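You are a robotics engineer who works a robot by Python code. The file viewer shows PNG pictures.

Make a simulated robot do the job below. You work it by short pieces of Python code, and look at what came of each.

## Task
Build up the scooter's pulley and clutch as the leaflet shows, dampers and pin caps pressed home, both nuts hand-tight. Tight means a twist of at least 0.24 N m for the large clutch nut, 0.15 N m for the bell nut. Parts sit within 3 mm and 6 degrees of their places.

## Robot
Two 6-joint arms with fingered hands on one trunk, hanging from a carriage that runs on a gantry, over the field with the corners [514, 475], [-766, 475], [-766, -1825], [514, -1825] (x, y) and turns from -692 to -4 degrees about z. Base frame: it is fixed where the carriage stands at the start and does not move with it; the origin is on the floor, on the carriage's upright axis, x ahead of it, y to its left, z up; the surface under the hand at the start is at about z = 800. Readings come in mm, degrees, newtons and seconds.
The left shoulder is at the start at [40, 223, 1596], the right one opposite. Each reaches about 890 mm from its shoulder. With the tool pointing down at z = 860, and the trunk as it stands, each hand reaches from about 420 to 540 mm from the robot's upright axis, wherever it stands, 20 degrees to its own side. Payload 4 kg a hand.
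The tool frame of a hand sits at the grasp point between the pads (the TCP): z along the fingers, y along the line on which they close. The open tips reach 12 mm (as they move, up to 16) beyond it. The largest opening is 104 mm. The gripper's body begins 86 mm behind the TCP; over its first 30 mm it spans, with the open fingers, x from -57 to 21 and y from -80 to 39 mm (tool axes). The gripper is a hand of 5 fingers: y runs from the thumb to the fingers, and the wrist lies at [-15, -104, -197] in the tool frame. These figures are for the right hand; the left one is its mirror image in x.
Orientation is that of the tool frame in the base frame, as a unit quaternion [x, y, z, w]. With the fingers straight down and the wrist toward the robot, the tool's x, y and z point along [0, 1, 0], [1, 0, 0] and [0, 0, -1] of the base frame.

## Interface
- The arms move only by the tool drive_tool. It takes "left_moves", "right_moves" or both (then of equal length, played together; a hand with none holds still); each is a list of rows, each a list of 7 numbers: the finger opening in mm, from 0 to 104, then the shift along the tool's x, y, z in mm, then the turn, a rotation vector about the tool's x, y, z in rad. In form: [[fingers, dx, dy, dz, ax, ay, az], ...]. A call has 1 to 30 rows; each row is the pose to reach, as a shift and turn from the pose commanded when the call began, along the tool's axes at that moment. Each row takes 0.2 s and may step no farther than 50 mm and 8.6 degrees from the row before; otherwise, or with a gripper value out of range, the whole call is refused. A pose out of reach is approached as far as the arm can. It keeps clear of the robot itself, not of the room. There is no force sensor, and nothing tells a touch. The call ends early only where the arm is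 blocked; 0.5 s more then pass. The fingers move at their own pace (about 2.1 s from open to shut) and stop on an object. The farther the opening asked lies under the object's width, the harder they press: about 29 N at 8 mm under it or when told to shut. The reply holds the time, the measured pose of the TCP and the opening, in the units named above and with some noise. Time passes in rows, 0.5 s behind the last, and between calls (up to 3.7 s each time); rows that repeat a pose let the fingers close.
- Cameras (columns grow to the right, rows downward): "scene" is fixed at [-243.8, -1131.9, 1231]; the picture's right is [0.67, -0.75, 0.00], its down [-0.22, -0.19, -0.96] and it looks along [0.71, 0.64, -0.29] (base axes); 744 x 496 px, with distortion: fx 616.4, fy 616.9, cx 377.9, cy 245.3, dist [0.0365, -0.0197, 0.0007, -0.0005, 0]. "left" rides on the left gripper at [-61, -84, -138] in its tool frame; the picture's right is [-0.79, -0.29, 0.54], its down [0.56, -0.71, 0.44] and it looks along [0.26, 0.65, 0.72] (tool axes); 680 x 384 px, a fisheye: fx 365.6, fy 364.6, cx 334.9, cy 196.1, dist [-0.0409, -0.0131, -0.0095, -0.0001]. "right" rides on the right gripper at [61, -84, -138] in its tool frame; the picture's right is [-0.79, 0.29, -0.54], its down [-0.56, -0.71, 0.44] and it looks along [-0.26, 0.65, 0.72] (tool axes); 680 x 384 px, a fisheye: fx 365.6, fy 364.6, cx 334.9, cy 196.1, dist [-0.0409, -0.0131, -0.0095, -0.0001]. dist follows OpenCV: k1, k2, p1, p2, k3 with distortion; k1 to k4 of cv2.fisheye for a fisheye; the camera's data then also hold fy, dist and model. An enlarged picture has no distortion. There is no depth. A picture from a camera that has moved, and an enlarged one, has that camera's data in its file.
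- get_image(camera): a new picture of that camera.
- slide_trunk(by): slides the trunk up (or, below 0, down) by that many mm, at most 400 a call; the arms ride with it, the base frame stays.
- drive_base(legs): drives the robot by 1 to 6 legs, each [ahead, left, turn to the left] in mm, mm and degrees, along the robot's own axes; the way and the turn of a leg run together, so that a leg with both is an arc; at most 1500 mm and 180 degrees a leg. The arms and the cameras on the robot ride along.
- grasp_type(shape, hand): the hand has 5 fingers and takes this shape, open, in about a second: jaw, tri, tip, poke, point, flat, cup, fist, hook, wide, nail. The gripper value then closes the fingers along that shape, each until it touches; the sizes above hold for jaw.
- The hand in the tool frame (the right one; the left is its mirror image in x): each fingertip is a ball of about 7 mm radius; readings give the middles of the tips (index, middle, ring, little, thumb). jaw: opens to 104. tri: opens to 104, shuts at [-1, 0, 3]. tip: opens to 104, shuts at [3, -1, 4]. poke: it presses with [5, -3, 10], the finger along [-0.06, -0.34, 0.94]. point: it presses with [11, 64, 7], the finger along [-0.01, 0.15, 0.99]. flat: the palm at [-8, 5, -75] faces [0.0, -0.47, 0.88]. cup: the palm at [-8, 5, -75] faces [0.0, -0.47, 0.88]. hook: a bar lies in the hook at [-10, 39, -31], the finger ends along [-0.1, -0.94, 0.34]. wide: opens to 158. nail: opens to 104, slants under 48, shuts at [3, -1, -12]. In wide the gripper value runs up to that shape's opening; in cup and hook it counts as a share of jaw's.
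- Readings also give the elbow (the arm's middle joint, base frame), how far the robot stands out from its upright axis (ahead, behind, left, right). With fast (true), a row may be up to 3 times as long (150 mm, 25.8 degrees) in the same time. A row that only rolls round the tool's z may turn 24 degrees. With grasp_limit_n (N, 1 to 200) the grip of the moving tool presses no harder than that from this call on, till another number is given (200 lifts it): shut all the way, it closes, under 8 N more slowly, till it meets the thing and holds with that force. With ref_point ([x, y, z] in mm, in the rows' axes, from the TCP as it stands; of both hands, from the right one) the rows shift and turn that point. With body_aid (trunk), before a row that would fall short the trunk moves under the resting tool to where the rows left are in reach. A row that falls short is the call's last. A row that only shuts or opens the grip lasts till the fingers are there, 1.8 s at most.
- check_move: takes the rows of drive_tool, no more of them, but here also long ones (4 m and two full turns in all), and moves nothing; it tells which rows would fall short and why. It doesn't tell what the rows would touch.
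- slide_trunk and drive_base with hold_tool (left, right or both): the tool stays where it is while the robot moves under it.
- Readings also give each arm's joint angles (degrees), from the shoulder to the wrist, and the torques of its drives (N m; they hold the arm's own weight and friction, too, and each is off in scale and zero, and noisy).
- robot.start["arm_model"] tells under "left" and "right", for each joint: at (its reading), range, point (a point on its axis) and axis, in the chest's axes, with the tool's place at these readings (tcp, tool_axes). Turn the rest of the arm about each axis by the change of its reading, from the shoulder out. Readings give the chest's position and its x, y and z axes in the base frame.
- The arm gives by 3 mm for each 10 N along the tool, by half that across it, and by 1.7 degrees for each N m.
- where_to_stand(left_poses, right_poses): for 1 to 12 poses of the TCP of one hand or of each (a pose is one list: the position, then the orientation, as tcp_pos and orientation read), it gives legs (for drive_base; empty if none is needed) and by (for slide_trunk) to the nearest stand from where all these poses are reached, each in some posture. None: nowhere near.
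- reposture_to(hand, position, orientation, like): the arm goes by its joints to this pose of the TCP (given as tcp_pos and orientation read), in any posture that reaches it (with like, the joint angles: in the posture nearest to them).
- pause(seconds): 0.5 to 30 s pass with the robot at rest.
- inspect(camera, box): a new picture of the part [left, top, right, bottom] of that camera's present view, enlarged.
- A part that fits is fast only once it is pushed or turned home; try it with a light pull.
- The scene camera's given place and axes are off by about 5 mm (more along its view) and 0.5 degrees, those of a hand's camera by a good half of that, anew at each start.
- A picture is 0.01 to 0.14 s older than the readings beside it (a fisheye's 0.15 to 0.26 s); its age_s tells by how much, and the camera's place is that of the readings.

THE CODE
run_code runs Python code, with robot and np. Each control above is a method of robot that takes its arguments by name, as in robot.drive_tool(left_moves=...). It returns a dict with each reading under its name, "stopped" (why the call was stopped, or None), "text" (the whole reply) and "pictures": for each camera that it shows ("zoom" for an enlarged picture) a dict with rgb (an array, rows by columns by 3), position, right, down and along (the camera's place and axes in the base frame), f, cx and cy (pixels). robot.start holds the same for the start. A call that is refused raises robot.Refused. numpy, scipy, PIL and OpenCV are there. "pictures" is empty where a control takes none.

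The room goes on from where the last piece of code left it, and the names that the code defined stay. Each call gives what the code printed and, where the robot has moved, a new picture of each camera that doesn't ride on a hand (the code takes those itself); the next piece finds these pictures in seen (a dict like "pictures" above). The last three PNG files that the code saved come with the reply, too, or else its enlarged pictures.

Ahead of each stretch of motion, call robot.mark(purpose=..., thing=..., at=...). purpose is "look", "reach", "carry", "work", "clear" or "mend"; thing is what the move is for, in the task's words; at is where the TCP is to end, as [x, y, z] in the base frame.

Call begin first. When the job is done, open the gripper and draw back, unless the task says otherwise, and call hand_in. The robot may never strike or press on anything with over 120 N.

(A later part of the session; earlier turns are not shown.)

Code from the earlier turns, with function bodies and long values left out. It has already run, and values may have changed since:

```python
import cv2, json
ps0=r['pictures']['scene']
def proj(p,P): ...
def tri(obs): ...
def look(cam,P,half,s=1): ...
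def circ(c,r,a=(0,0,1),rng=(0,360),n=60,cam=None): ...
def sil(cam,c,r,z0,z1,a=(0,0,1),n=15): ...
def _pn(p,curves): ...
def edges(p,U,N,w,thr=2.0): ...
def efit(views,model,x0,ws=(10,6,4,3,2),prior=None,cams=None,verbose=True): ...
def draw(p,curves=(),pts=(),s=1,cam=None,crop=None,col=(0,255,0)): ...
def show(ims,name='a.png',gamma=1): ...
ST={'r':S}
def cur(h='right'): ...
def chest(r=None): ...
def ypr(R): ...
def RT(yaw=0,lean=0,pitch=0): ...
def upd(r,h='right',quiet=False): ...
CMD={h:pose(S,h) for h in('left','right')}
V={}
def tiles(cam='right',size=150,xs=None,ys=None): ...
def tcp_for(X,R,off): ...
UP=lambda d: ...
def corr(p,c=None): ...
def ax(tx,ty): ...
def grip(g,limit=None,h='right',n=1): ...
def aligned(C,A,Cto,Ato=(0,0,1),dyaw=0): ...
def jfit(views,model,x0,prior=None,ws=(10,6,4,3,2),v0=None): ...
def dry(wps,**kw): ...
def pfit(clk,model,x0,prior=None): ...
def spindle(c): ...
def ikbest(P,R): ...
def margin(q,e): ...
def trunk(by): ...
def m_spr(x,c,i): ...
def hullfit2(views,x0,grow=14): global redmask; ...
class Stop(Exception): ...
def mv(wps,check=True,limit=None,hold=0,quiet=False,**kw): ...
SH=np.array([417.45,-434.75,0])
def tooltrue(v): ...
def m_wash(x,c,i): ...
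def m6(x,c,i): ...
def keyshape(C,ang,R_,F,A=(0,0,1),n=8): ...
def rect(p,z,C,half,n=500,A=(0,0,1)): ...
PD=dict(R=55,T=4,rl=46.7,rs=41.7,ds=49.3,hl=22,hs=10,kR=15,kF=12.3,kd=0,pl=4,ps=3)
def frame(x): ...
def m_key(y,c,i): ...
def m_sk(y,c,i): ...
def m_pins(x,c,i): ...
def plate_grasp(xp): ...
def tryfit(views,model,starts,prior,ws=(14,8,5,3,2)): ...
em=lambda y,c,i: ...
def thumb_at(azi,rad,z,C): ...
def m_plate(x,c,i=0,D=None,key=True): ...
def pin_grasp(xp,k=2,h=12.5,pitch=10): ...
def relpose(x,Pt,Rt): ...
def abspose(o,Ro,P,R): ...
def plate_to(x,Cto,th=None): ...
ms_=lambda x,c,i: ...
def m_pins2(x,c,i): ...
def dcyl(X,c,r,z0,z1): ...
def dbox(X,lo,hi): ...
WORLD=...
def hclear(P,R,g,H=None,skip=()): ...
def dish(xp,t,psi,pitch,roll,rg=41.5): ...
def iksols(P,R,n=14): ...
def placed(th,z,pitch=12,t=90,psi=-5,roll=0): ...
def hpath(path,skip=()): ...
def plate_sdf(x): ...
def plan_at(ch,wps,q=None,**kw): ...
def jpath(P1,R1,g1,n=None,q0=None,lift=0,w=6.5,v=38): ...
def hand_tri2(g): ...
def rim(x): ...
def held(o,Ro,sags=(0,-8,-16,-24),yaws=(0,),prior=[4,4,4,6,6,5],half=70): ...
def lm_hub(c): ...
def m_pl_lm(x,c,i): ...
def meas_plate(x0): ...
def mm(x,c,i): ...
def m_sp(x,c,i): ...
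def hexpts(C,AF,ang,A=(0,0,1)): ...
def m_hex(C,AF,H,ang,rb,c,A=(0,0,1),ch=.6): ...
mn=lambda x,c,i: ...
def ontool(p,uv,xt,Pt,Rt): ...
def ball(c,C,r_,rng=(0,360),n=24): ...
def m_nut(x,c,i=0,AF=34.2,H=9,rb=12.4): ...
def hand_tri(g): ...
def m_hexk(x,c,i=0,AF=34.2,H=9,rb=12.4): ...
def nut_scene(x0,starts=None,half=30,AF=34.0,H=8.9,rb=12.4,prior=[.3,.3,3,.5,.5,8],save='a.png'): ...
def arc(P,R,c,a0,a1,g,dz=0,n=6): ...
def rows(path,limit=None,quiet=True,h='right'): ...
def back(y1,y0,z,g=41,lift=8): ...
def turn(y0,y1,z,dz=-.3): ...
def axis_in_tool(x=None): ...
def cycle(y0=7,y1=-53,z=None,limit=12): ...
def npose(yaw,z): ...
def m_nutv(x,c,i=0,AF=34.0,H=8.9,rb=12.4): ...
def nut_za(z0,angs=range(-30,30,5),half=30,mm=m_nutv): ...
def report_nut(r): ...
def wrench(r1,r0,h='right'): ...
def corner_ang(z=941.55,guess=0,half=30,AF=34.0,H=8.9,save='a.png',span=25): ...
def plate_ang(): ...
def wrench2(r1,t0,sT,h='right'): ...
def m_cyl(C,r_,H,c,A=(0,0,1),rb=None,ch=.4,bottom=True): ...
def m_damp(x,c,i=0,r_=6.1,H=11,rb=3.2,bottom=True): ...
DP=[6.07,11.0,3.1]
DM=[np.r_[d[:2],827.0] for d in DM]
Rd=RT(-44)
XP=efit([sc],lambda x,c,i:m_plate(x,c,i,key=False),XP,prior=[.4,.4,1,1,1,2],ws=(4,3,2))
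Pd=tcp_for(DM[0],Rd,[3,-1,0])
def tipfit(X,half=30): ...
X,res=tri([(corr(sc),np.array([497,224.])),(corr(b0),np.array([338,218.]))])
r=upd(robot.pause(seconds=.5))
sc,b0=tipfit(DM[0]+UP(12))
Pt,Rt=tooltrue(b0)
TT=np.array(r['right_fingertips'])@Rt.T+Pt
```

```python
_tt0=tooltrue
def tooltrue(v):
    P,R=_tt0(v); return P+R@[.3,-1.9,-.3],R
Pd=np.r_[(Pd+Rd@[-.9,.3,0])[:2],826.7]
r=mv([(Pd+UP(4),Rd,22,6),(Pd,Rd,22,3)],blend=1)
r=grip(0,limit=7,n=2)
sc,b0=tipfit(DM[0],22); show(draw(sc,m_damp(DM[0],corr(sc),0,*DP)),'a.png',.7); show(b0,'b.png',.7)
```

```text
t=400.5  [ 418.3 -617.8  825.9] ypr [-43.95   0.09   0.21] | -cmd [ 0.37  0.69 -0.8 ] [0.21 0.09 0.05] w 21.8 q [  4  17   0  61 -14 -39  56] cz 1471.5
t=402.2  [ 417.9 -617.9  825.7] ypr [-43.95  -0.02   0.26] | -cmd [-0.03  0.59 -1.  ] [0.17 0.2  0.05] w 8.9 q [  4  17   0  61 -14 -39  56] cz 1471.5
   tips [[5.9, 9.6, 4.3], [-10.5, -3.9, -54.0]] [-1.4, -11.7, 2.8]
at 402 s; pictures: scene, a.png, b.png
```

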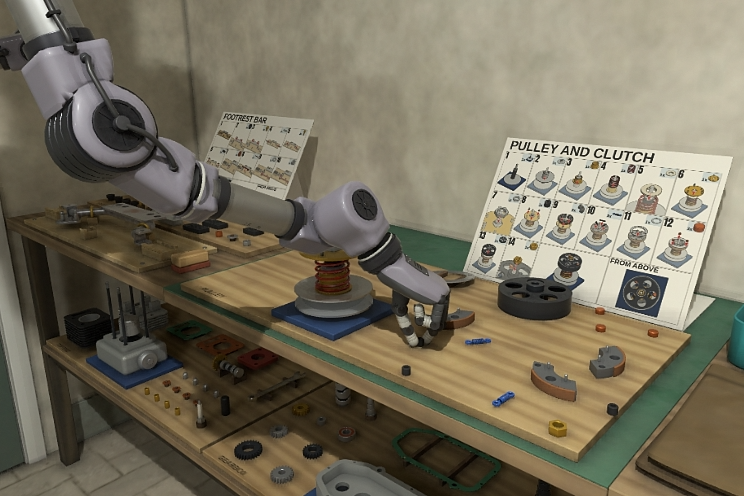

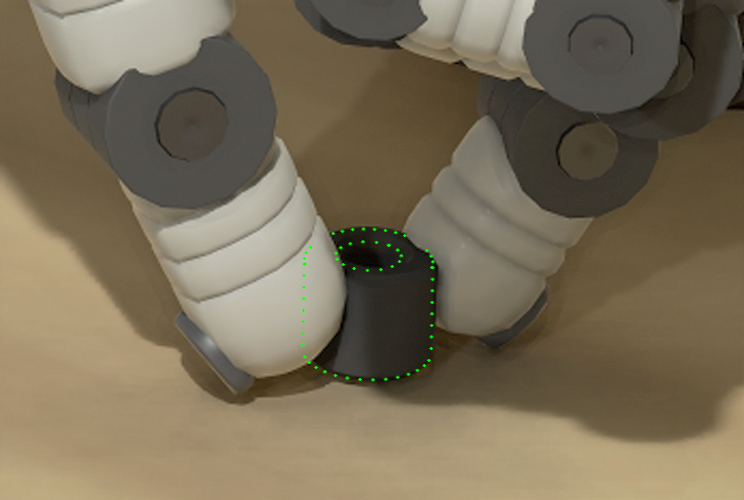

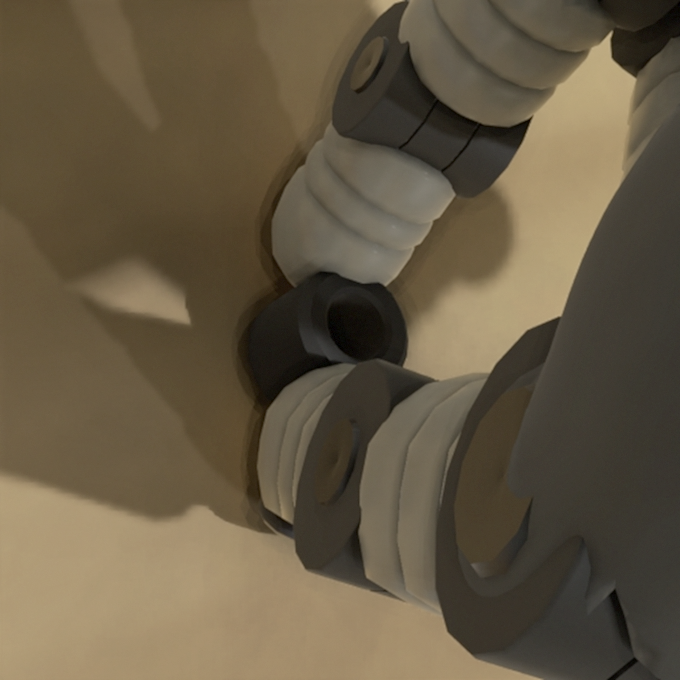

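```python
def hand_tip(g):
    h=g/2; s=np.radians(np.interp(g,[0,22,104],[45,38,20])); s2=np.radians(np.interp(g,[0,22,104],[27,21,0]))
    dy,dz=h+7+18*np.sin(s),4-18*np.cos(s); ty,tz=-h-7-23.4*np.sin(s2),2.8-23.4*np.cos(s2)
    ch=[[((0,-h-7.5,2.8),8.5),((0,ty,tz),9),((2,-33-g/6,-53),13),((5,-42,-85),20)],
        [((6.5,h+7,4),7.5),((8,dy,dz),8.5),((10,g/3+30,-38),10),((10,25,-80),13)],
        [((-10,-4,-50),7.5),((-10,5,-33),8.5),((-10,32,-40),10),((-10,25,-80),13)],
        [((-26,-5,-58),7.5),((-28,2,-42),9),((-30,28,-44),10),((-30,22,-85),13)],
        [((-42,-8,-64),7.5),((-44,-6,-47),8.5),((-46,15,-46),9.5),((-47,18,-90),12)]]
    S_=[]
    for c in ch:
        for (p,r1),(q,r2) in zip(c[:-1],c[1:]):
            for t in(0,.5): S_.append((*(np.array(p)*(1-t)+np.array(q)*t),r1*(1-t)+r2*t-(.5 if t else 0)))
        S_.append((*c[-1][0],c[-1][1]))
    S_+=[(x_,y_,z_,17) for x_ in(5,-20,-42) for y_,z_ in((-5,-105),(-25,-115))]+[(-15,-104,-197,50),(-15,-85,-170,42),(-15,-55,-130,40),(61,-84,-138,22),(38,-88,-150,15)]
    return np.array(S_,float)
HM=[hand_tip]
def hpath(path,skip=(),lim=30):
    w={}
    for P,R,g in path:
        for k,v in hclear(P,R,g,H=HM[0](max(g,8)),skip=skip).items(): w[k]=min(w.get(k,1e9),v)
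    return {k:float(round(v,1)) for k,v in w.items() if v<lim}
WORLD['plate']=plate_sdf(XP); WORLD.pop('d1',None)
def cylsdf(c,r_,z0,z1): return lambda X:np.hypot(np.maximum(np.linalg.norm(X[:,:2]-np.array(c)[:2],axis=1)-r_,0),np.maximum(abs(X[:,2]-(z0+z1)/2)-(z1-z0)/2,0))
WORLD['cnut']=cylsdf(SH,19.7,932,941.6)
C,A,pt=frame(XP); SP=[pt(PD['rs'],120*k+PD['ds'],0) for k in range(3)]; LP=[pt(PD['rl'],120*k,0) for k in range(3)]
Pc,Rc=CMD['right']; off=DM[0]-Pc
Ph=SP[0]+UP(23.5)-off
wps=[(Pc+UP(12),Rc,0,10),([402,-575,945],Rc,0,35),(Ph+[3,-25,18],Rc,0,35),(Ph,Rc,0,12)]
path=dry(wps,blend=15); print(hpath(path),hpath([(Ph+UP(-12.5),Rc,12)]))
robot.mark(purpose='carry',thing='damper',at=[float(v) for v in Ph+UP(-12.5)])
r=mv(wps,blend=15,hold=1); print(r['right_fingertips'])
sc,b0=tipfit(SP[0]+UP(14),22); show(draw(sc,m_damp(SP[0]+UP(23.5),corr(sc),0,*DP)+sil(corr(sc),SP[0],3,0,8)),'a.png',.7); show(draw(b0,m_damp(SP[0]+UP(23.5),corr(b0),0,*DP)+sil(corr(b0),SP[0],3,0,8)),'b.png',.7)
```

```text
13 rows; ik err 0.0 q [-10.  -2.  63. -29. -72.  47.] [  3.  19. 107. -10. -40.  56.] step 9.0 {'spindle': (21, 'tip'), 'sleeve': (16, 'tip'), 'hub': (18, 'tip'), 'plate': (-8, 'tip'), 'table': (5, 'tip')}
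every row is in reach
{'board': 3.6, 'mat': 16.7, 'spring': 17.0, 'thread': 16.0, 'spindle': 20.8, 'shoe1': 23.0, 'plate': 5.4, 'cnut': 12.1} {'spring': 5.0, 'thread': 13.4, 'spindle': 21.2, 'plate': -0.8, 'cnut': 8.9}
t=405.1  [ 375.5 -454.7  955.4] ypr [-43.95  -0.02   0.26] | -cmd [-0.98 -0.36 -0.46] [0.17 0.2  0.05] w 7.0 q [-10  -2   0 105 -28 -69  47] cz 1471.5
[[5.9, 9.6, 4.3], [-10.0, -1.7, -59.2], [-27.6, -4.1, -66.5], [-42.8, -6.5, -70.2], [-0.7, -11.1, 3.2]]
at 405 s; pictures: scene, a.png, b.png
```

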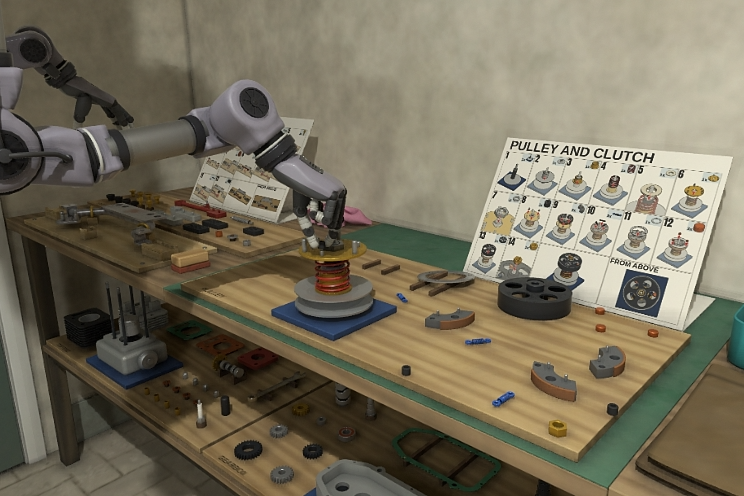

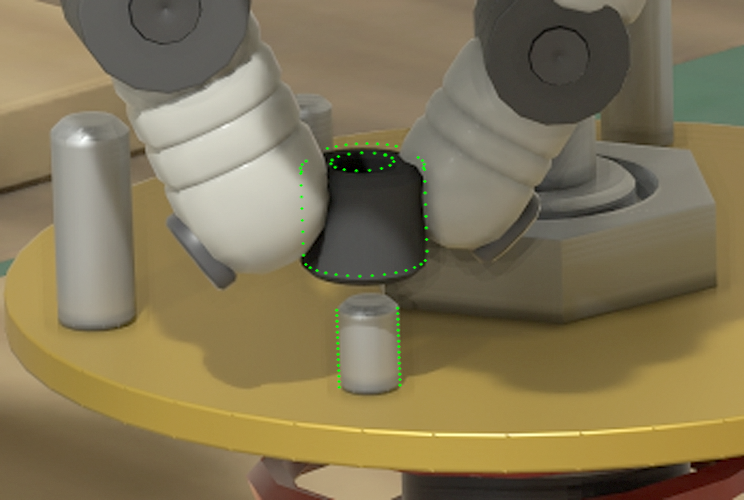

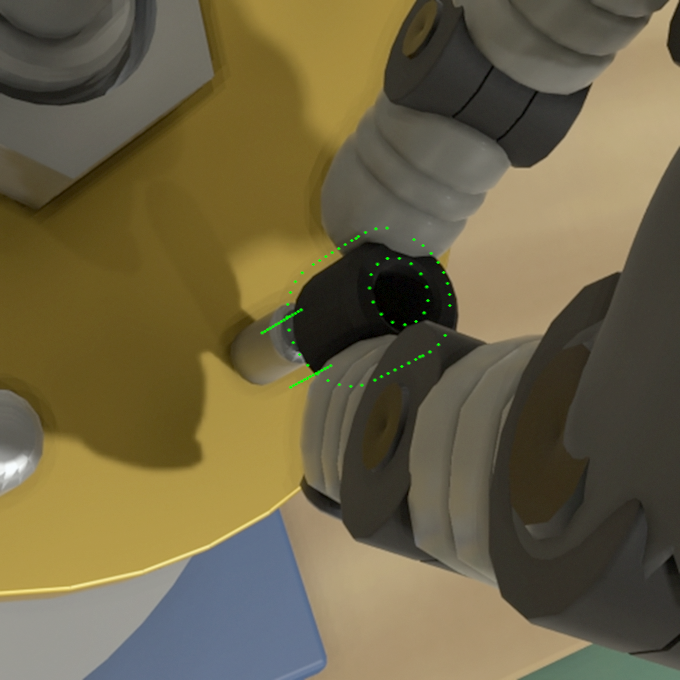

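```python
def hmask(p,P,R,g,grow=1.5):
    c=corr(p); H=HM[0](g); H=H[H[:,2]>-135]; X=H[:,:3]@R.T+P; m=np.zeros(p['rgb'].shape[:2],np.uint8)
    if p['cam']!='scene': X=np.vstack([X,np.array([[0,-30,-75],[-8,-25,-85],[0,-10,-90],[-15,-35,-70]])@R.T+P]); H=np.vstack([H,[[0,0,0,20]]*4])
    for x,r_ in zip(X,H[:,3]):
        d=np.linalg.norm(x-c['position'])
        if d>r_+15 and (x-c['position'])@c['along']>20: 
            U=proj(c,ball(c,x,r_+grow))
            if abs(U).max()<1e4: cv2.fillConvexPoly(m,U.astype(np.int32),1)
    return m>0
NUTA=-37.75
def m_land(c,pins=True,nut=True,short=(0,1,2)):
    o=[circ(XP[:3],54.93,n=120)]+spindle(c)+sil(c,SH,6,946,968)
    if pins:
        for k in range(3):
            o+=sil(c,LP[k],3.98,1,19,n=10)+[circ(LP[k]+UP(.2),3.98,rng=(-70,70),cam=c,n=6)]
            if k in short: o+=sil(c,SP[k],2.96,.5,7.5,n=6)+[circ(SP[k]+UP(.2),2.96,rng=(-70,70),cam=c,n=6)]
    if nut: o+=m_hex(np.r_[SH[:2],941.55],34.1,8.9,NUTA,12.4,c)
    return o
def handview(X,g,half=24,land=m_land,wide=62,ws=(16,10,6,4,3,2),Xw=None):
    w=look('right',X if Xw is None else Xw,wide); w['vp']=np.zeros(6); P,R=cur(); c=corr(w)
    w['mask']=hmask(w,P,R,g)
    jfit([w],lambda x,c,i:land(c),[0.],ws=ws); b=look('right',X,half)
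    for k in('position','right','down','along','vp'): b[k]=w[k]
    return w,b
def dim(p):
    im=p['rgb'].copy()
    if 'mask' in p: im[p['mask']]=(im[p['mask']]*.6+[40,0,0]).astype(np.uint8)
    return dict(p,rgb=im)
w,b0=handview(SP[0]+UP(14),8,20,Xw=SP[0]*.6+XP[:3]*.4)
xd=efit([sc,b0],lambda x,c,i:m_damp(x,c,i,*DP),np.r_[SP[0]+[-1.7,-1.5,23.3],0,0],prior=[4,4,3,2,2],ws=(14,10,6,3,2))
print(xd[:3]-SP[0],'bottom',xd[:3]-ax(*xd[3:])*11-SP[0])
show(draw(dim(w),m_land(corr(w))),'c.png',.7); show([draw(v,m_damp(xd,corr(v),0,*DP)+m_land(corr(v))) for v in(sc,b0)],'a.png',.6)
```

```text
fit [ 0.   -0.    0.   -0.    1.66 -0.17 -1.01] ['60% in, med 0.61']
fit [ 376.65 -452.74  956.52    0.66    0.1 ] ['51% in, med 0.70', '40% in, med 0.54']
[-1.6  -2.1  23.87] bottom [-1.73 -2.12 12.87]
at 405 s; pictures: c.png, a.png
```

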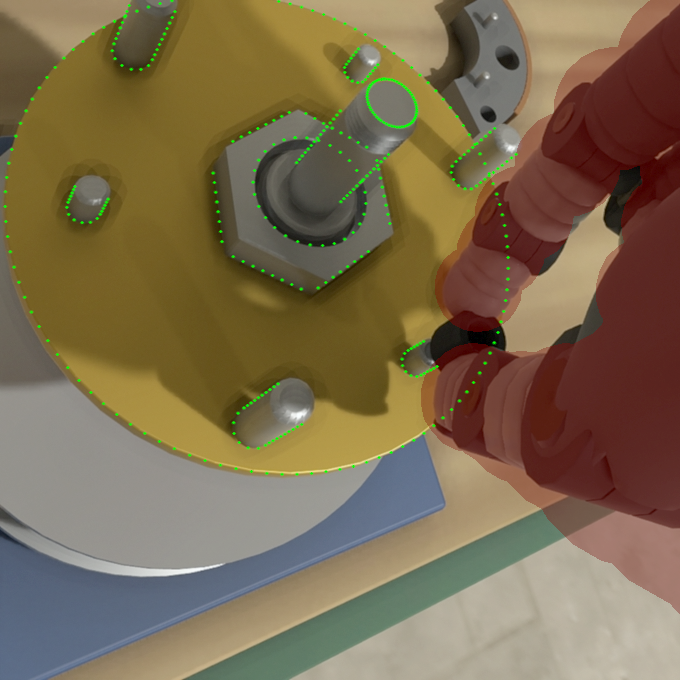

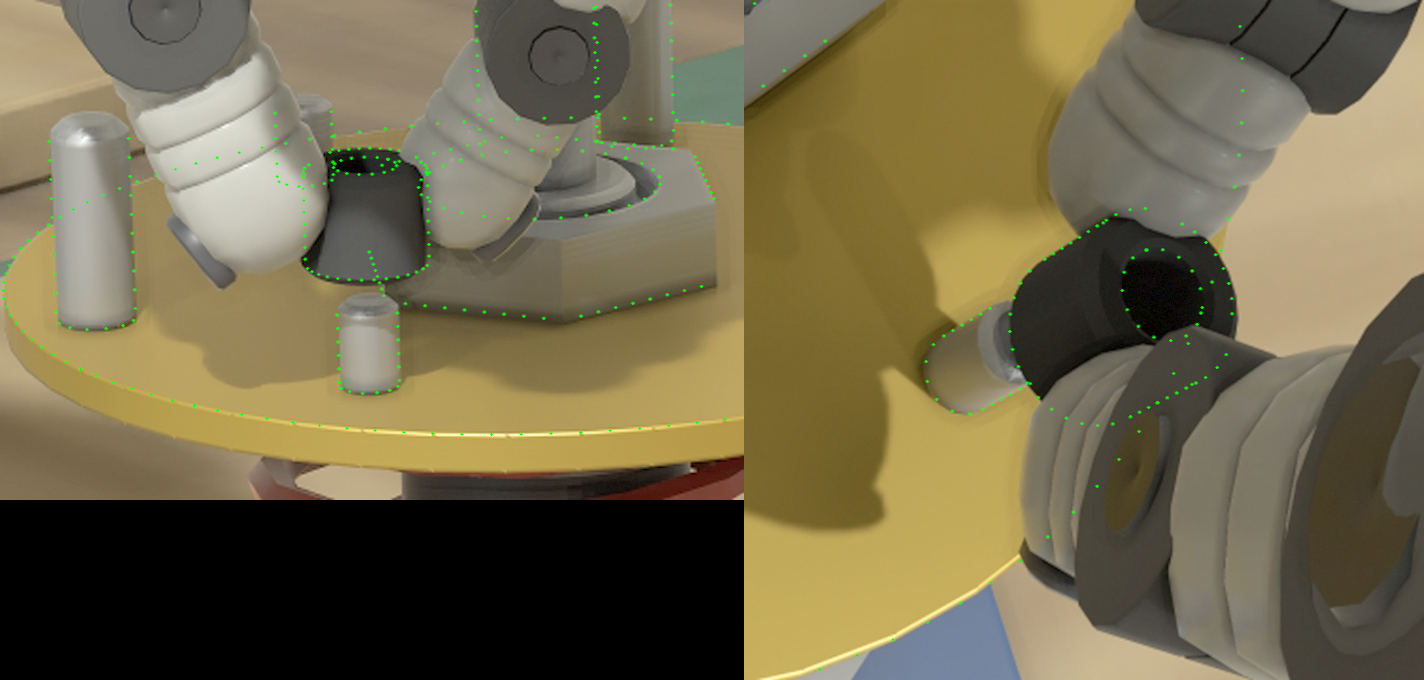

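```python
Pc,Rc=CMD['right']; P1=Pc+[1.73,2.12,-1.5]
r=mv([(P1,Rc,0,1.6),(P1+UP(-5),Rc,0,2),(P1+UP(-11.6),Rc,0,2.5)],blend=.5,hold=1); print(r['right_fingertips'],r['right_joint torques'])
def damp_h(k,z0=11,save='a.png'):
    sc=look('scene',SP[k]+UP(10),22)
    x=tryfit([sc],lambda x,c,i:m_damp(x,c,i,*DP),[np.r_[SP[k]+UP(z),0,0] for z in(z0,z0+1.5,z0+3,z0+5,z0+7,z0+9)],prior=[.1,.1,3,.5,.5],ws=(8,5,3,2))
    show(draw(sc,m_damp(x,corr(sc),0,*DP)),save,.6); print('gap under damper',round(x[2]-11-SP[k][2],2)); return x
x=damp_h(0)
```

```text
t=407.4  [ 376.9 -452.3  943.3] ypr [-43.95  -0.02   0.26] | -cmd [-1.31 -0.08  0.54] [0.17 0.2  0.05] w 6.9 q [-10  -3   0 102 -29 -67  48] cz 1471.5
[[5.9, 9.6, 4.3], [-10.0, -1.7, -59.2], [-27.6, -4.1, -66.5], [-42.8, -6.5, -70.2], [-0.7, -9.1, 3.4]] [6.5, 0.88, -0.05, 7.51, -1.21, 0.34, -0.11]
fit [ 378.25 -450.63  944.83    0.21    0.12    0.      0.      0.      0.      0.      0.  ] ['45% in, med 0.72']
gap under damper 1.17
at 407 s; pictures: scene, a.png
```

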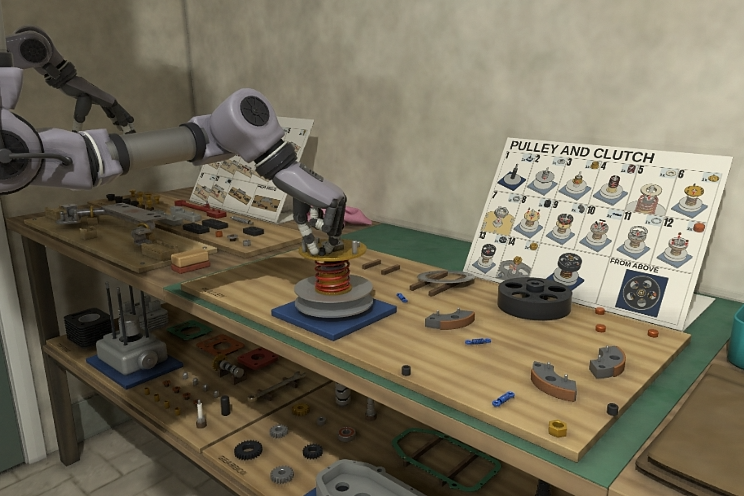

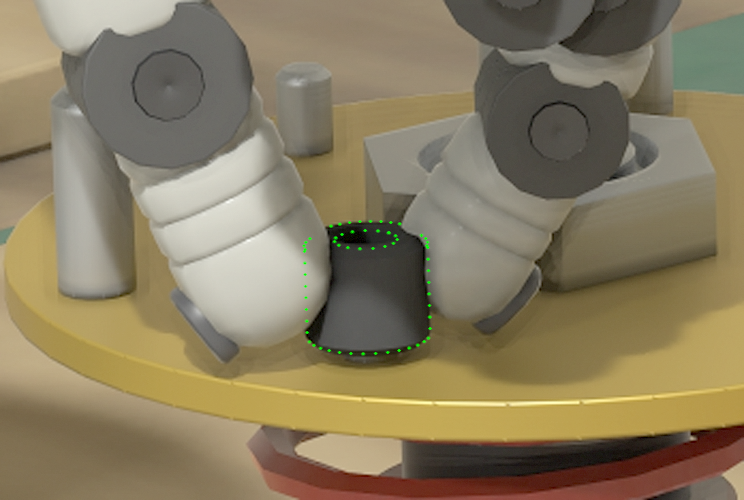

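```python
Pc,Rc=CMD['right']; robot.mark(purpose='work',thing='damper',at=[float(v) for v in Pc+UP(-3.5)])
r=rows([(Pc,Rc,0)]*2+[(Pc+UP(-d),Rc,0) for d in(1,2,3,3.5,3.5)],limit=20,quiet=False); print(r['right_fingertips'],r['right_joint torques'])
x=damp_h(0)
```

```text
t=409.0  [ 379.3 -451.6  940. ] ypr [-43.95   0.21  -0.09] | -cmd [1.09 0.62 0.74] [ 0.09 -0.21  0.05] w 6.5 q [-10  -3   0 102 -29 -66  49] cz 1471.5
[[6.0, 7.5, 2.8], [-10.0, -1.7, -59.2], [-27.6, -4.1, -66.5], [-42.8, -6.5, -70.2], [-4.2, -9.1, 1.6]] [6.25, 0.15, 0.06, 6.26, -1.0, 0.27, -0.12]
fit [ 378.28 -450.65  943.64    0.03    0.07    0.      0.      0.      0.      0.      0.  ] ['41% in, med 0.90']
gap under damper -0.02
at 409 s; pictures: scene, a.png
```

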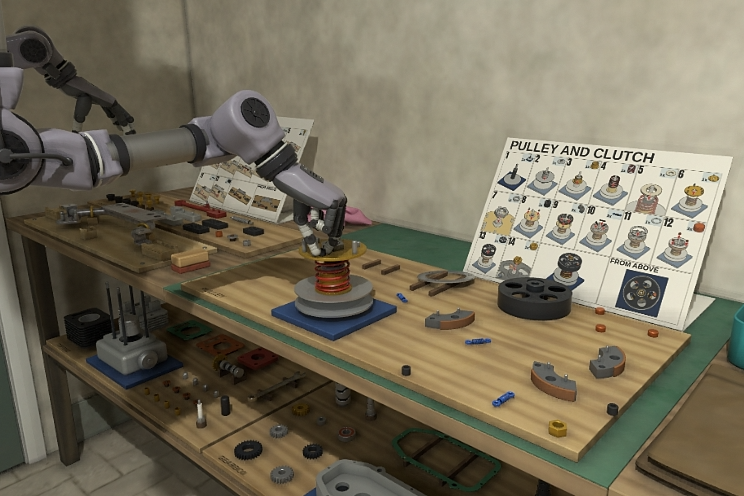

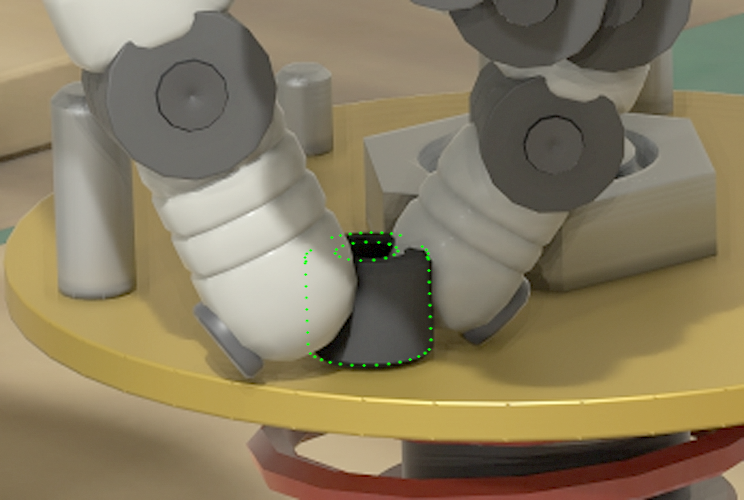

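```python
Pc,Rc=CMD['right']
r=rows([(Pc+UP(1),Rc,0)]*2+[(Pc+UP(d),Rc,0) for d in(2.5,4,5.5,7,7)],limit=3,quiet=False); print(r['right_fingertips'],r['right_joint torques'])
x=damp_h(0)
```

```text
t=410.4  [ 377.4 -451.5  943.1] ypr [-43.99   0.09   0.21] | -cmd [-0.81  0.72 -3.16] [0.21 0.09 0.01] w 6.2 q [-10  -3   0 103 -29 -67  48] cz 1471.4
[[5.6, 11.6, 4.4], [-10.2, -3.5, -54.2], [-26.5, -5.8, -61.8], [-42.4, -7.9, -67.1], [1.5, -10.9, 3.6]] [8.19, 0.82, -0.21, 8.95, -1.81, 0.36, -0.15]
fit [ 378.36 -450.74  943.71    0.08    0.27    0.      0.      0.      0.      0.      0.  ] ['72% in, med 0.60']
gap under damper 0.05
at 410 s; pictures: scene, a.png
```

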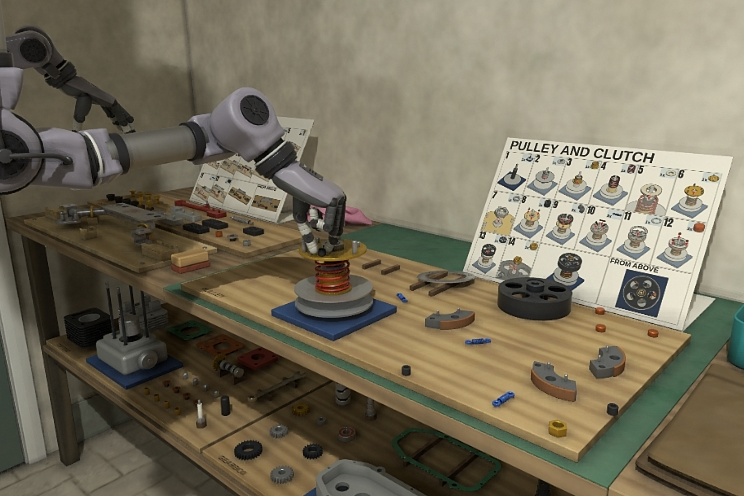

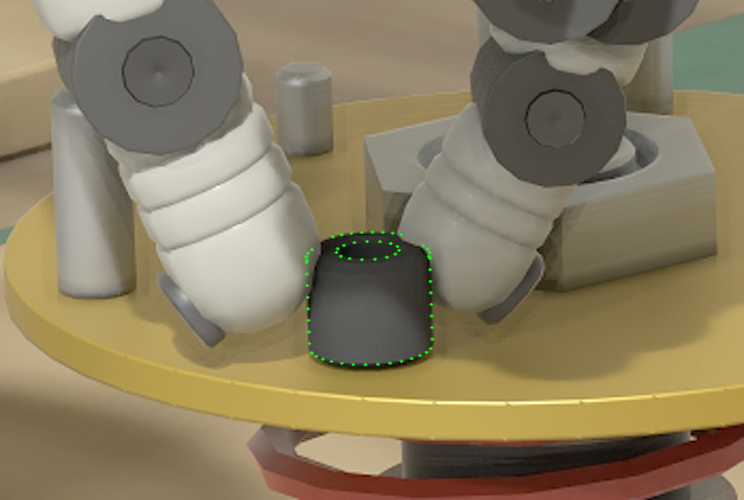

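```python
def occl(P,R,g,X):
    "how far the sight line from the scene camera to X passes from the hand (mm, <0 hidden)"
    H=HM[0](g); H=H[(H[:,2]<-12)]; Y=H[:,:3]@R.T+P; c=corr(ps0)['position']; d=(X-c)/np.linalg.norm(X-c); e=Y-X; t=e@d; m=t<0
    return float((np.linalg.norm(e-np.outer(t,d),axis=1)-H[:,3])[m].min()) if m.any() else 99
WORLD['dp0']=cylsdf(SP[0],6.1,932,943.7)
WORLD['pins']=lambda X:np.min([cylsdf(p,4,932,953.7)(X) for p in LP],axis=0)
for k in(1,2):
    for y in range(-120,100,15):
        R=RT(y); P=tcp_for(SP[k]+UP(10),R,[3,-1,0]); c=hpath([(P,R,24),(P,R,8)],skip=('plate','spring'),lim=14)
        print(k,y,c,round(occl(P+UP(12),R,8,SP[k]+UP(12))),int(margin(*ikbest(P-chest(),R))))
```

```text
1 -120 {'spindle': 0.5, 'cnut': 10.5, 'pins': 8.6} 20 11
1 -105 {'thread': 12.1, 'spindle': 4.9, 'cnut': 7.4} 24 17
1 -90 {'thread': 7.3, 'spindle': 13.4, 'cnut': 2.6} 29 17
1 -75 {'thread': 3.2, 'spindle': 6.7, 'cnut': -1.5} 26 18
1 -60 {'thread': 0.4, 'spindle': -0.9, 'cnut': -4.3} 25 19
1 -45 {'thread': -0.4, 'spindle': -5.6, 'cnut': -5.1} 24 22
1 -30 {'thread': 1.1, 'spindle': -3.5, 'cnut': -3.6} 22 25
1 -15 {'thread': 4.4, 'spindle': 3.4, 'cnut': -0.3, 'pins': 13.2} 19 30
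1 0 {'thread': 8.8, 'spindle': 11.4, 'cnut': 4.1, 'pins': 7.7} 16 34
1 15 {'thread': 13.6, 'cnut': 8.9, 'pins': 3.1} 14 39
1 30 {'cnut': 13.8, 'pins': 1.6} 13 43
1 45 {'pins': 4.0} 13 44
1 60 {'cnut': 11.2, 'pins': 9.2} 15 36
1 75 {'thread': 12.1, 'cnut': 7.5, 'pins': 8.0} 17 26
1 90 {'thread': 6.7, 'spindle': 11.1, 'cnut': 2.4, 'pins': 10.9} 20 17
2 -120 {'thread': -2.9, 'spindle': -6.6, 'cnut': -4.6} 19 8
2 -105 {'thread': -3.6, 'spindle': -8.6, 'cnut': -5.5} 23 9
2 -90 {'thread': -2.2, 'spindle': -3.6, 'cnut': -3.8} 28 8
2 -75 {'thread': 2.5, 'spindle': -6.5, 'cnut': -1.4, 'pins': 10.9} 29 8
2 -60 {'thread': 8.7, 'spindle': -2.6, 'cnut': 4.3, 'pins': 3.7} 25 9
2 -45 {'spindle': -2.6, 'cnut': 10.0, 'pins': -3.9} 24 11
2 -30 {'spindle': -2.5, 'pins': -6.1} 23 14
2 -15 {'spindle': -1.7, 'cnut': 13.6, 'pins': 0.5} 20 18
2 0 {'spindle': 0.3, 'cnut': 10.7, 'pins': 8.6} 17 23
2 15 {'thread': 12.3, 'spindle': 4.5, 'cnut': 7.6, 'pins': 14.0} 15 28
2 30 {'thread': 7.6, 'spindle': 12.9, 'cnut': 2.9} 13 32
2 45 {'thread': 3.4, 'spindle': 7.1, 'cnut': -1.3} 13 36
2 60 {'thread': 0.6, 'spindle': -0.5, 'cnut': -4.1} 14 34
2 75 {'thread': -0.3, 'spindle': -5.5, 'cnut': -5.0} 17 25
2 90 {'thread': 1.1, 'spindle': -3.6, 'cnut': -3.6} 19 16
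at 410 s; pictures: none, as the robot has not moved
```

```python
Pc,Rc=CMD['right']; robot.mark(purpose='clear',thing='damper',at=[float(v) for v in Pc+UP(25)])
r=rows([(Pc+UP(-2),Rc,22)],limit=7)
Rd=RT(3); Pd=np.r_[tcp_for(DM[1],Rd,[3.5,-.6,0])[:2],826.7]+[0,1,0]
robot.mark(purpose='reach',thing='damper',at=[float(v) for v in Pd])
wps=[(Pc+UP(22),Rc,22,15),([355,-540,955],RT(-25),22),(Pd+[3,15,50],RT(-3),22),(Pd+UP(15),Rd,22,20)]
path=dry(wps,blend=15); print(hpath(path[1:]))
r=mv(wps,blend=15,hold=1); print(r['right_fingertips'])
def over(X,model,g,half=30,ws=(24,16,10,6,3,2)):
    sc,b0=tipfit(X+UP(10),half); b0['mask']=hmask(b0,*cur(),g,.5)
    jfit([b0],lambda x,c,i:model(c),[0.],ws=ws); Pt,Rt=tooltrue(b0); print('true-cmd',Pt-CMD['right'][0],'part in tool',Rt.T@(X-Pt))
    TT=np.array(ST['r']['right_fingertips'])@Rt.T+Pt; T2=TT-Rt@[.3,-1.9,-.3]
    show([draw(sc,model(corr(sc))+[ball(corr(sc),TT[0],7),ball(corr(sc),TT[4],8)]),draw(b0,model(corr(b0))+[ball(corr(b0),T2[0],7),ball(corr(b0),T2[4],8)])],'a.png',.7); return Pt,Rt,sc,b0
Pt,Rt,sc,b0=over(DM[1],lambda c:m_damp(DM[1],c,0,*DP),22)
```

```text
12 rows; ik err 0.0 q [-21.  -3.  76. -29. -70. -22.] [-10.  38. 110.  54. -31.  48.] step 15.0 {'spindle': (18, 'tip'), 'sleeve': (10, 'tip'), 'hub': (13, 'tip'), 'plate': (-8, 'tip'), 'table': (15, 'tip')}
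every row is in reach
{'board': 14.1, 'mat': 27.2, 'spring': 24.5, 'thread': 19.4, 'spindle': 21.8, 'd2': 7.0, 'plate': 15.1, 'cnut': 16.4, 'dp0': 11.7, 'pins': 17.5}
t=414.4  [ 338.9 -656.3  840.2] ypr [3.08 0.01 0.32] | -cmd [-0.64  0.95 -1.5 ] [-0.01  0.32  0.08] w 19.5 q [-12  37   0  76  54 -32 -22] cz 1472.0
[[6.9, 18.4, 4.9], [-10.3, -3.8, -47.4], [-26.5, -7.3, -55.7], [-42.9, -10.2, -61.9], [-0.5, -18.5, 2.7]]
fit [ 0.    0.    0.   -0.    1.41 -1.72  0.88] ['58% in, med 0.42']
true-cmd [-0.18  0.88 -0.22] part in tool [ 1.61 -0.45 14.48]
at 414 s; pictures: scene, a.png
```

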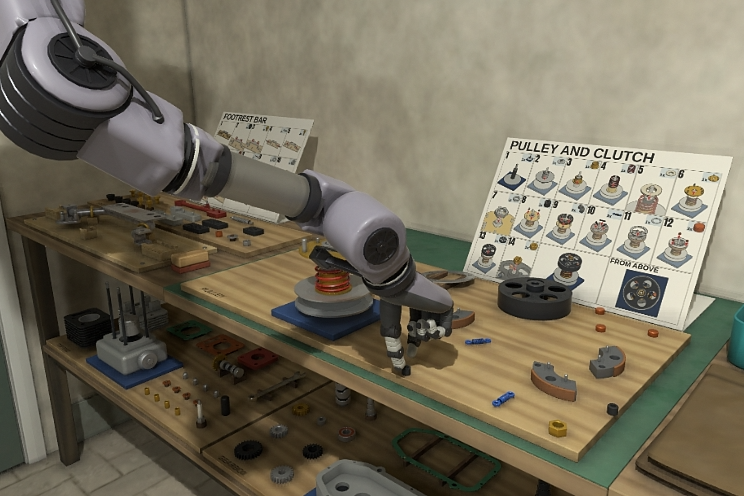

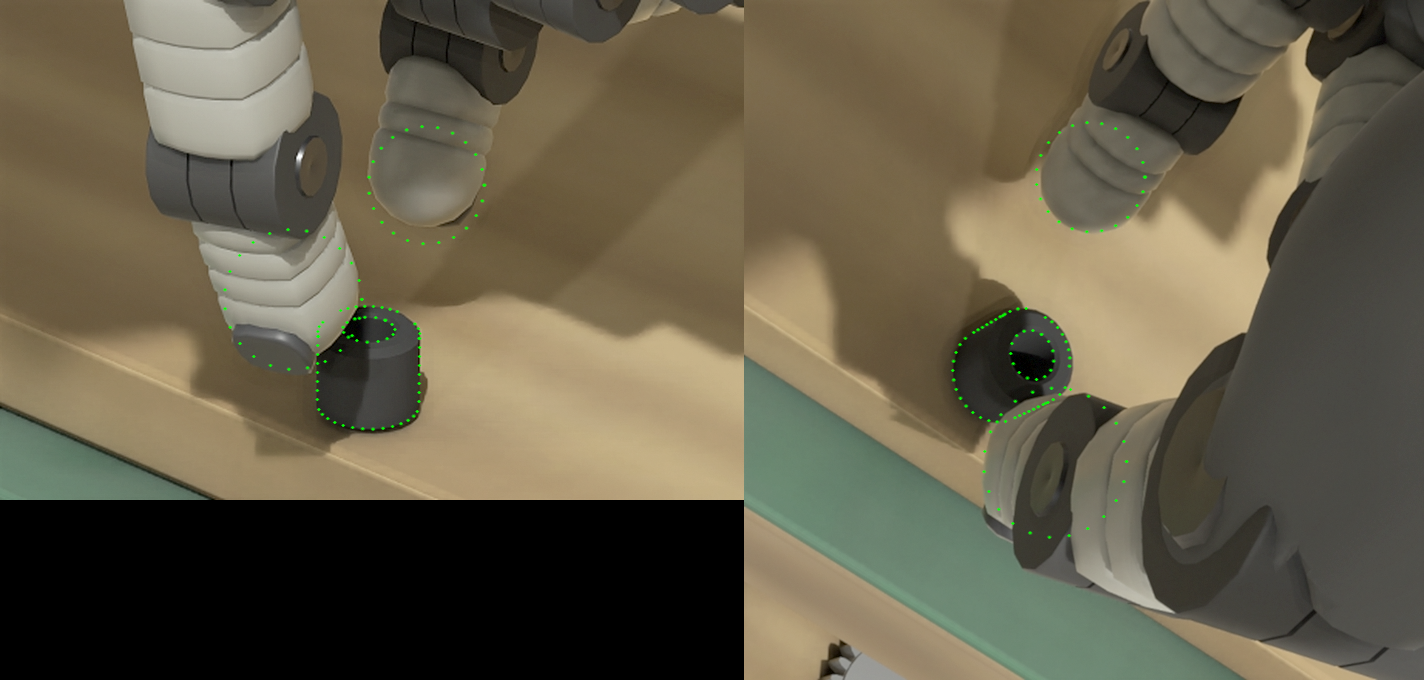

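```python
Pd=np.r_[(Pd+Rd@[-1.2,0,0])[:2],827.0]
r=mv([(Pd+UP(4),Rd,22,6),(Pd,Rd,22,3)],blend=1)
r=grip(0,limit=7,n=2)
sc=look('scene',DM[1],22); show(draw(sc,m_damp(DM[1],corr(sc),0,*DP)),'c.png',.7)
assert 4<r['right_grip_width']<13
WORLD.pop('d2',None)
Pc,Rc=CMD['right']; off=DM[1]-Pc; Ph=SP[1]+UP(23.5)-off+[1,2,0]
wps=[(Pc+UP(12),Rc,0,10),([375,-600,945],Rc,0,35),(Ph+[-5,-25,26],Rc,0,35),(Ph+[0,-2,10],Rc,0,15),(Ph,Rc,0,10)]
path=dry(wps,blend=12); hp=hpath(path[1:]); print(hp); assert min(hp.values())>2
robot.mark(purpose='carry',thing='damper',at=[float(v) for v in Ph+UP(-12.5)])
r=mv(wps,blend=12,hold=1); print(r['right_fingertips'])
def damp_off(k,short):
    sc=look('scene',SP[k]+UP(14),22); land=lambda c:m_land(c,short=short)
    w,b0=handview(SP[k]+UP(14),8,20,land=land,Xw=SP[k]*.6+XP[:3]*.4)
    Pt,Rt=tooltrue(w); x0=Pt+Rt@[2.8,-.6,.5]; print('guess',x0-SP[k])
    for v in(sc,b0): v['mask']=None
    sc['mask']=hmask(sc,Pt,Rt,12,-.5)&False; b0['mask']=hmask(b0,Pt,Rt,12,-1)&False
    best=None
    for d in([0,0,0],[1.5,1.5,0],[-1.5,-1.5,0],[1.5,-1.5,0],[-1.5,1.5,0],[0,0,1.5],[0,0,-1.5]):
        x=efit([sc,b0],lambda x,c,i:m_damp(x,c,i,*DP),np.r_[x0+d,0,0],prior=[4,4,3,1.5,1.5],ws=(14,10,6,3,2),verbose=False); s_=0
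        for v in(sc,b0): U,N=_pn(corr(v),m_damp(x,corr(v),0,*DP)); E,ok=edges(v,U,N,2); s_+=np.mean(ok&(abs(((U-E)*N).sum(1))<1.2))
        if best is None or s_>best[0]: best=(s_,x)
    xd=best[1]; bot=xd[:3]-ax(*xd[3:])*11-SP[k]; print(best[0],xd,'bottom',bot)
    show([draw(v,m_damp(xd,corr(v),0,*DP)+land(corr(v))) for v in(sc,b0)],'a.png',.6); show(draw(dim(w),land(corr(w))),'b.png',.7); return bot,xd,sc,b0
bot,xd,sc,b0=damp_off(1,(1,2))
```

```text
t=416.1  [ 339.7 -657.9  826.5] ypr [3.   0.   0.16] | -cmd [ 0.09  0.55 -0.5 ] [-0.    0.16 -0.  ] w 19.6 q [-10  35   0  72  56 -31 -27] cz 1472.0
t=417.6  [ 339.5 -657.9  826.4] ypr [ 3.   -0.07  0.25] | -cmd [-0.11  0.55 -0.6 ] [-0.09  0.24 -0.  ] w 3.6 q [-10  35   0  72  56 -31 -27] cz 1472.0
   tips [[6.0, 9.5, 5.8], [-9.2, -3.7, -52.9]] [-2.0, -11.0, 3.3]
Traceback (most recent call last):
  File "code178", line 6, in <module>
    assert 4<r['right_grip_width']<13
           ^^^^^^^^^^^^^^^^^^^^^^^^^^
AssertionError
at 418 s; pictures: scene, c.png
```

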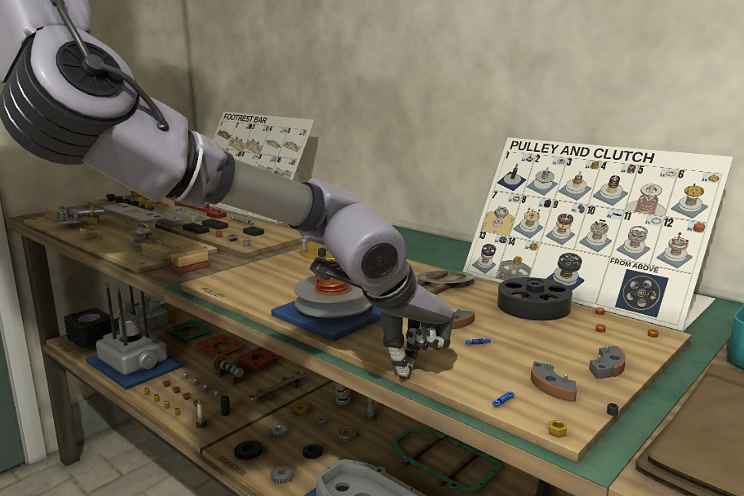

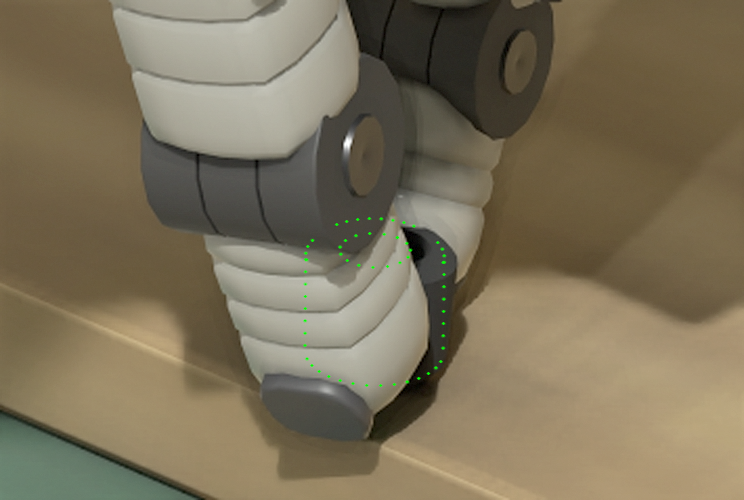

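```python
b1=look('right',DM[1],22); show(b1,'b.png',.6)
```

```text
at 418 s; pictures: b.png
```

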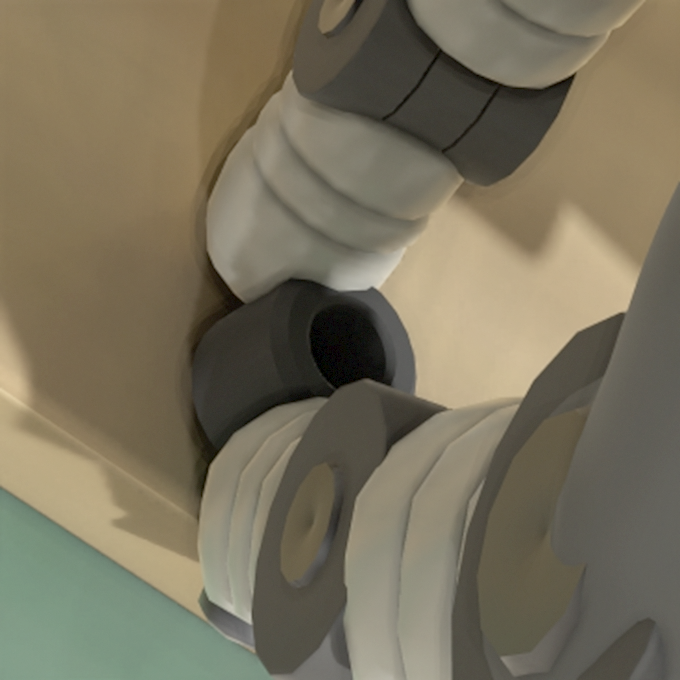

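```python
def m_dampk(x,c,i=0,r_=6.07,H=11,rb=3.1):
    A=ax(*x[3:5]); C=np.array(x[:3],float); s=sil(c,C,r_,-H+.8,-.8,A,n=4)
    return [circ(C-A*.45,rb,A),circ(C-A*.8,r_,A),circ(C-A*(H-.8),r_,A),s[0],s[1],circ(C,r_-.8,A)]
b1['vp']=b0['vp']
x0=np.r_[DM[1],0,-8]
print([proj(corr(v),m_dampk(x0,corr(v))[k]).round().astype(int).tolist() for v in(b1,sc) for k in(3,4)])
clk=[(b1,0,(310,335)),(b1,0,(340,305)),(b1,0,(386,350)),(b1,0,(325,378)),(b1,1,(415,365)),(b1,1,(272,340)),(b1,1,(290,390)),(b1,1,(395,310)),(b1,2,(193,375)),(b1,2,(207,440)),(b1,2,(215,325)),
     (sc,1,(456,262)),(sc,1,(440,236)),(sc,0,(424,252)),(sc,1,(432,284))]
cl=lambda v,u:min((3,4),key=lambda k:np.linalg.norm(proj(corr(v),m_dampk(x0,corr(v))[k]).mean(0)-u))
clk+=[(v,cl(v,np.array(u)),u) for v,u in((b1,(260,296)),(sc,(453,300)),(sc,(448,345)))]
xd=pfit([(0,v,k,np.array(u,float)) for v,k,u in clk],m_dampk,x0,prior=[3,3,1,15,15])
show([draw(v,m_dampk(xd,corr(v))) for v in(sc,b1)],'a.png',.6)
```

```text
[[[198, 306], [224, 296], [252, 286], [280, 275]], [[248, 475], [276, 467], [304, 459], [333, 451]], [[293, 335], [297, 305], [301, 275], [305, 244]], [[429, 356], [434, 326], [438, 295], [442, 265]]]
pfit [ 340.13 -656.35  828.2     7.17   -4.78] rms 2.8
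at 418 s; pictures: a.png
```

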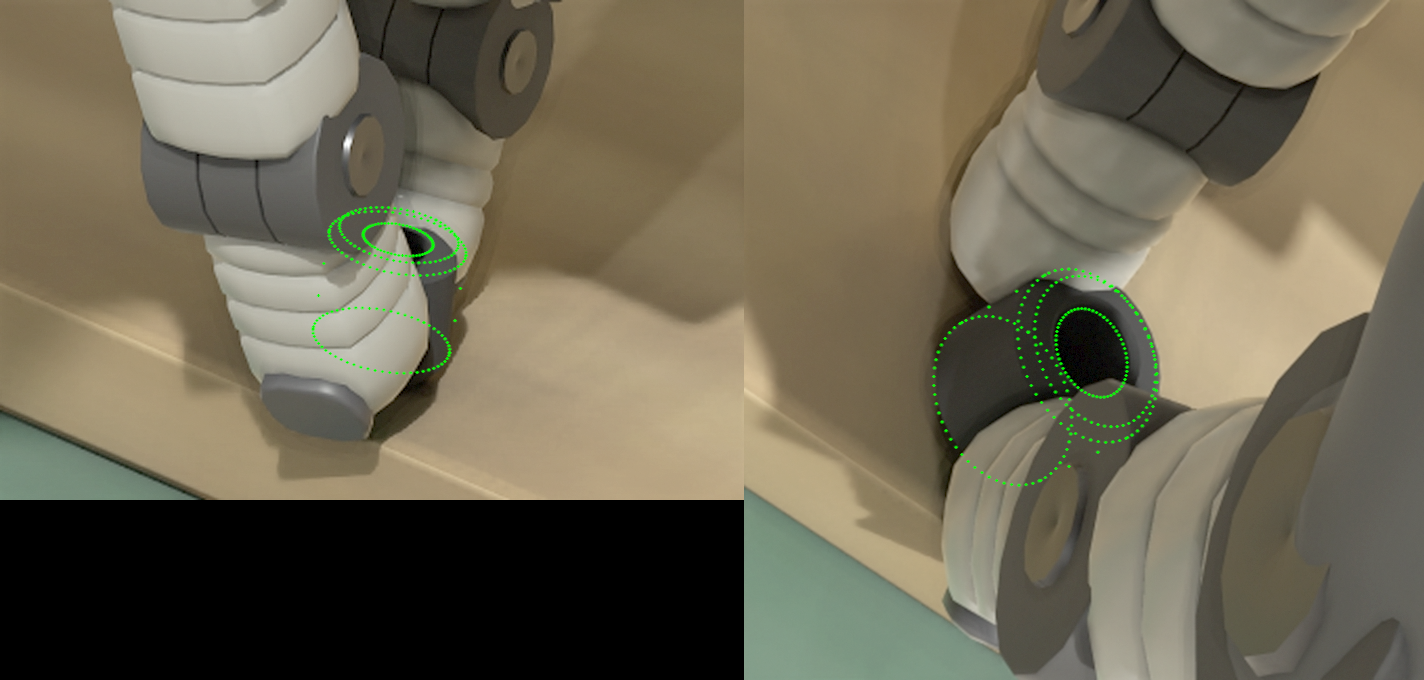

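```python
WORLD.pop('d2',None)
Pc,Rc=CMD['right']; Cd=np.array([339.7,-655.6,827.3]); Ph,Rh=aligned(Cd,ax(4.5,-4),SP[1]+UP(24.5),dyaw=-5); Ph=Ph+[1,2,0]; print(ypr(Rh))
wps=[(Pc+UP(12),Rc,0,10),([375,-600,945],Rh,0,35),(Ph+[-5,-25,26],Rh,0,35),(Ph+[0,-2,10],Rh,0,15),(Ph,Rh,0,10)]
path=dry(wps,blend=12); hp=hpath(path[1:]); print(hp); assert min(hp.values())>2
robot.mark(purpose='carry',thing='damper',at=[float(v) for v in Ph+UP(-12.5)])
r=mv(wps,blend=12,hold=1); print(r['right_fingertips'])
sc=look('scene',SP[1]+UP(14),22); land=lambda c:m_land(c,short=(1,2))
w,b0=handview(SP[1]+UP(18),8,20,land=land,Xw=SP[1]*.6+XP[:3]*.4)
show([draw(v,land(corr(v))) for v in(sc,b0)],'a.png',.6); show(draw(dim(w),land(corr(w))),'b.png',.7)
```

```text
[-1.84 -4.22 -4.26]
14 rows; ik err 0.0 q [-19.   9.  73.   2. -59. -25.] [ -4.  37. 105.  56. -31.  14.] step 13.0 {'spindle': (20, 6), 'sleeve': (19, 'tip'), 'hub': (19, 'tip'), 'plate': (-8, 'tip'), 'table': (5, 'tip')}
every row is in reach
{'board': 19.2, 'spring': 17.1, 'thread': 14.2, 'spindle': 9.4, 'plate': 5.5, 'cnut': 10.6, 'pins': 14.5}
t=420.8  [ 449.4 -460.6  955.8] ypr [-1.39 -4.17 -4.1 ] | -cmd [-1.64  0.85 -1.22] [0.06 0.16 0.46] w 3.4 q [ -4   8   0 101   2 -56   3] cz 1472.0
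[[6.0, 9.5, 5.8], [-9.4, -3.5, -58.4], [-27.1, -4.0, -66.1], [-43.2, -7.9, -69.2], [-1.1, -11.7, 3.0]]
fit [ 0.   -0.    0.   -0.    1.31  0.37  1.33] ['55% in, med 0.50']
at 421 s; pictures: scene, a.png, b.png
```

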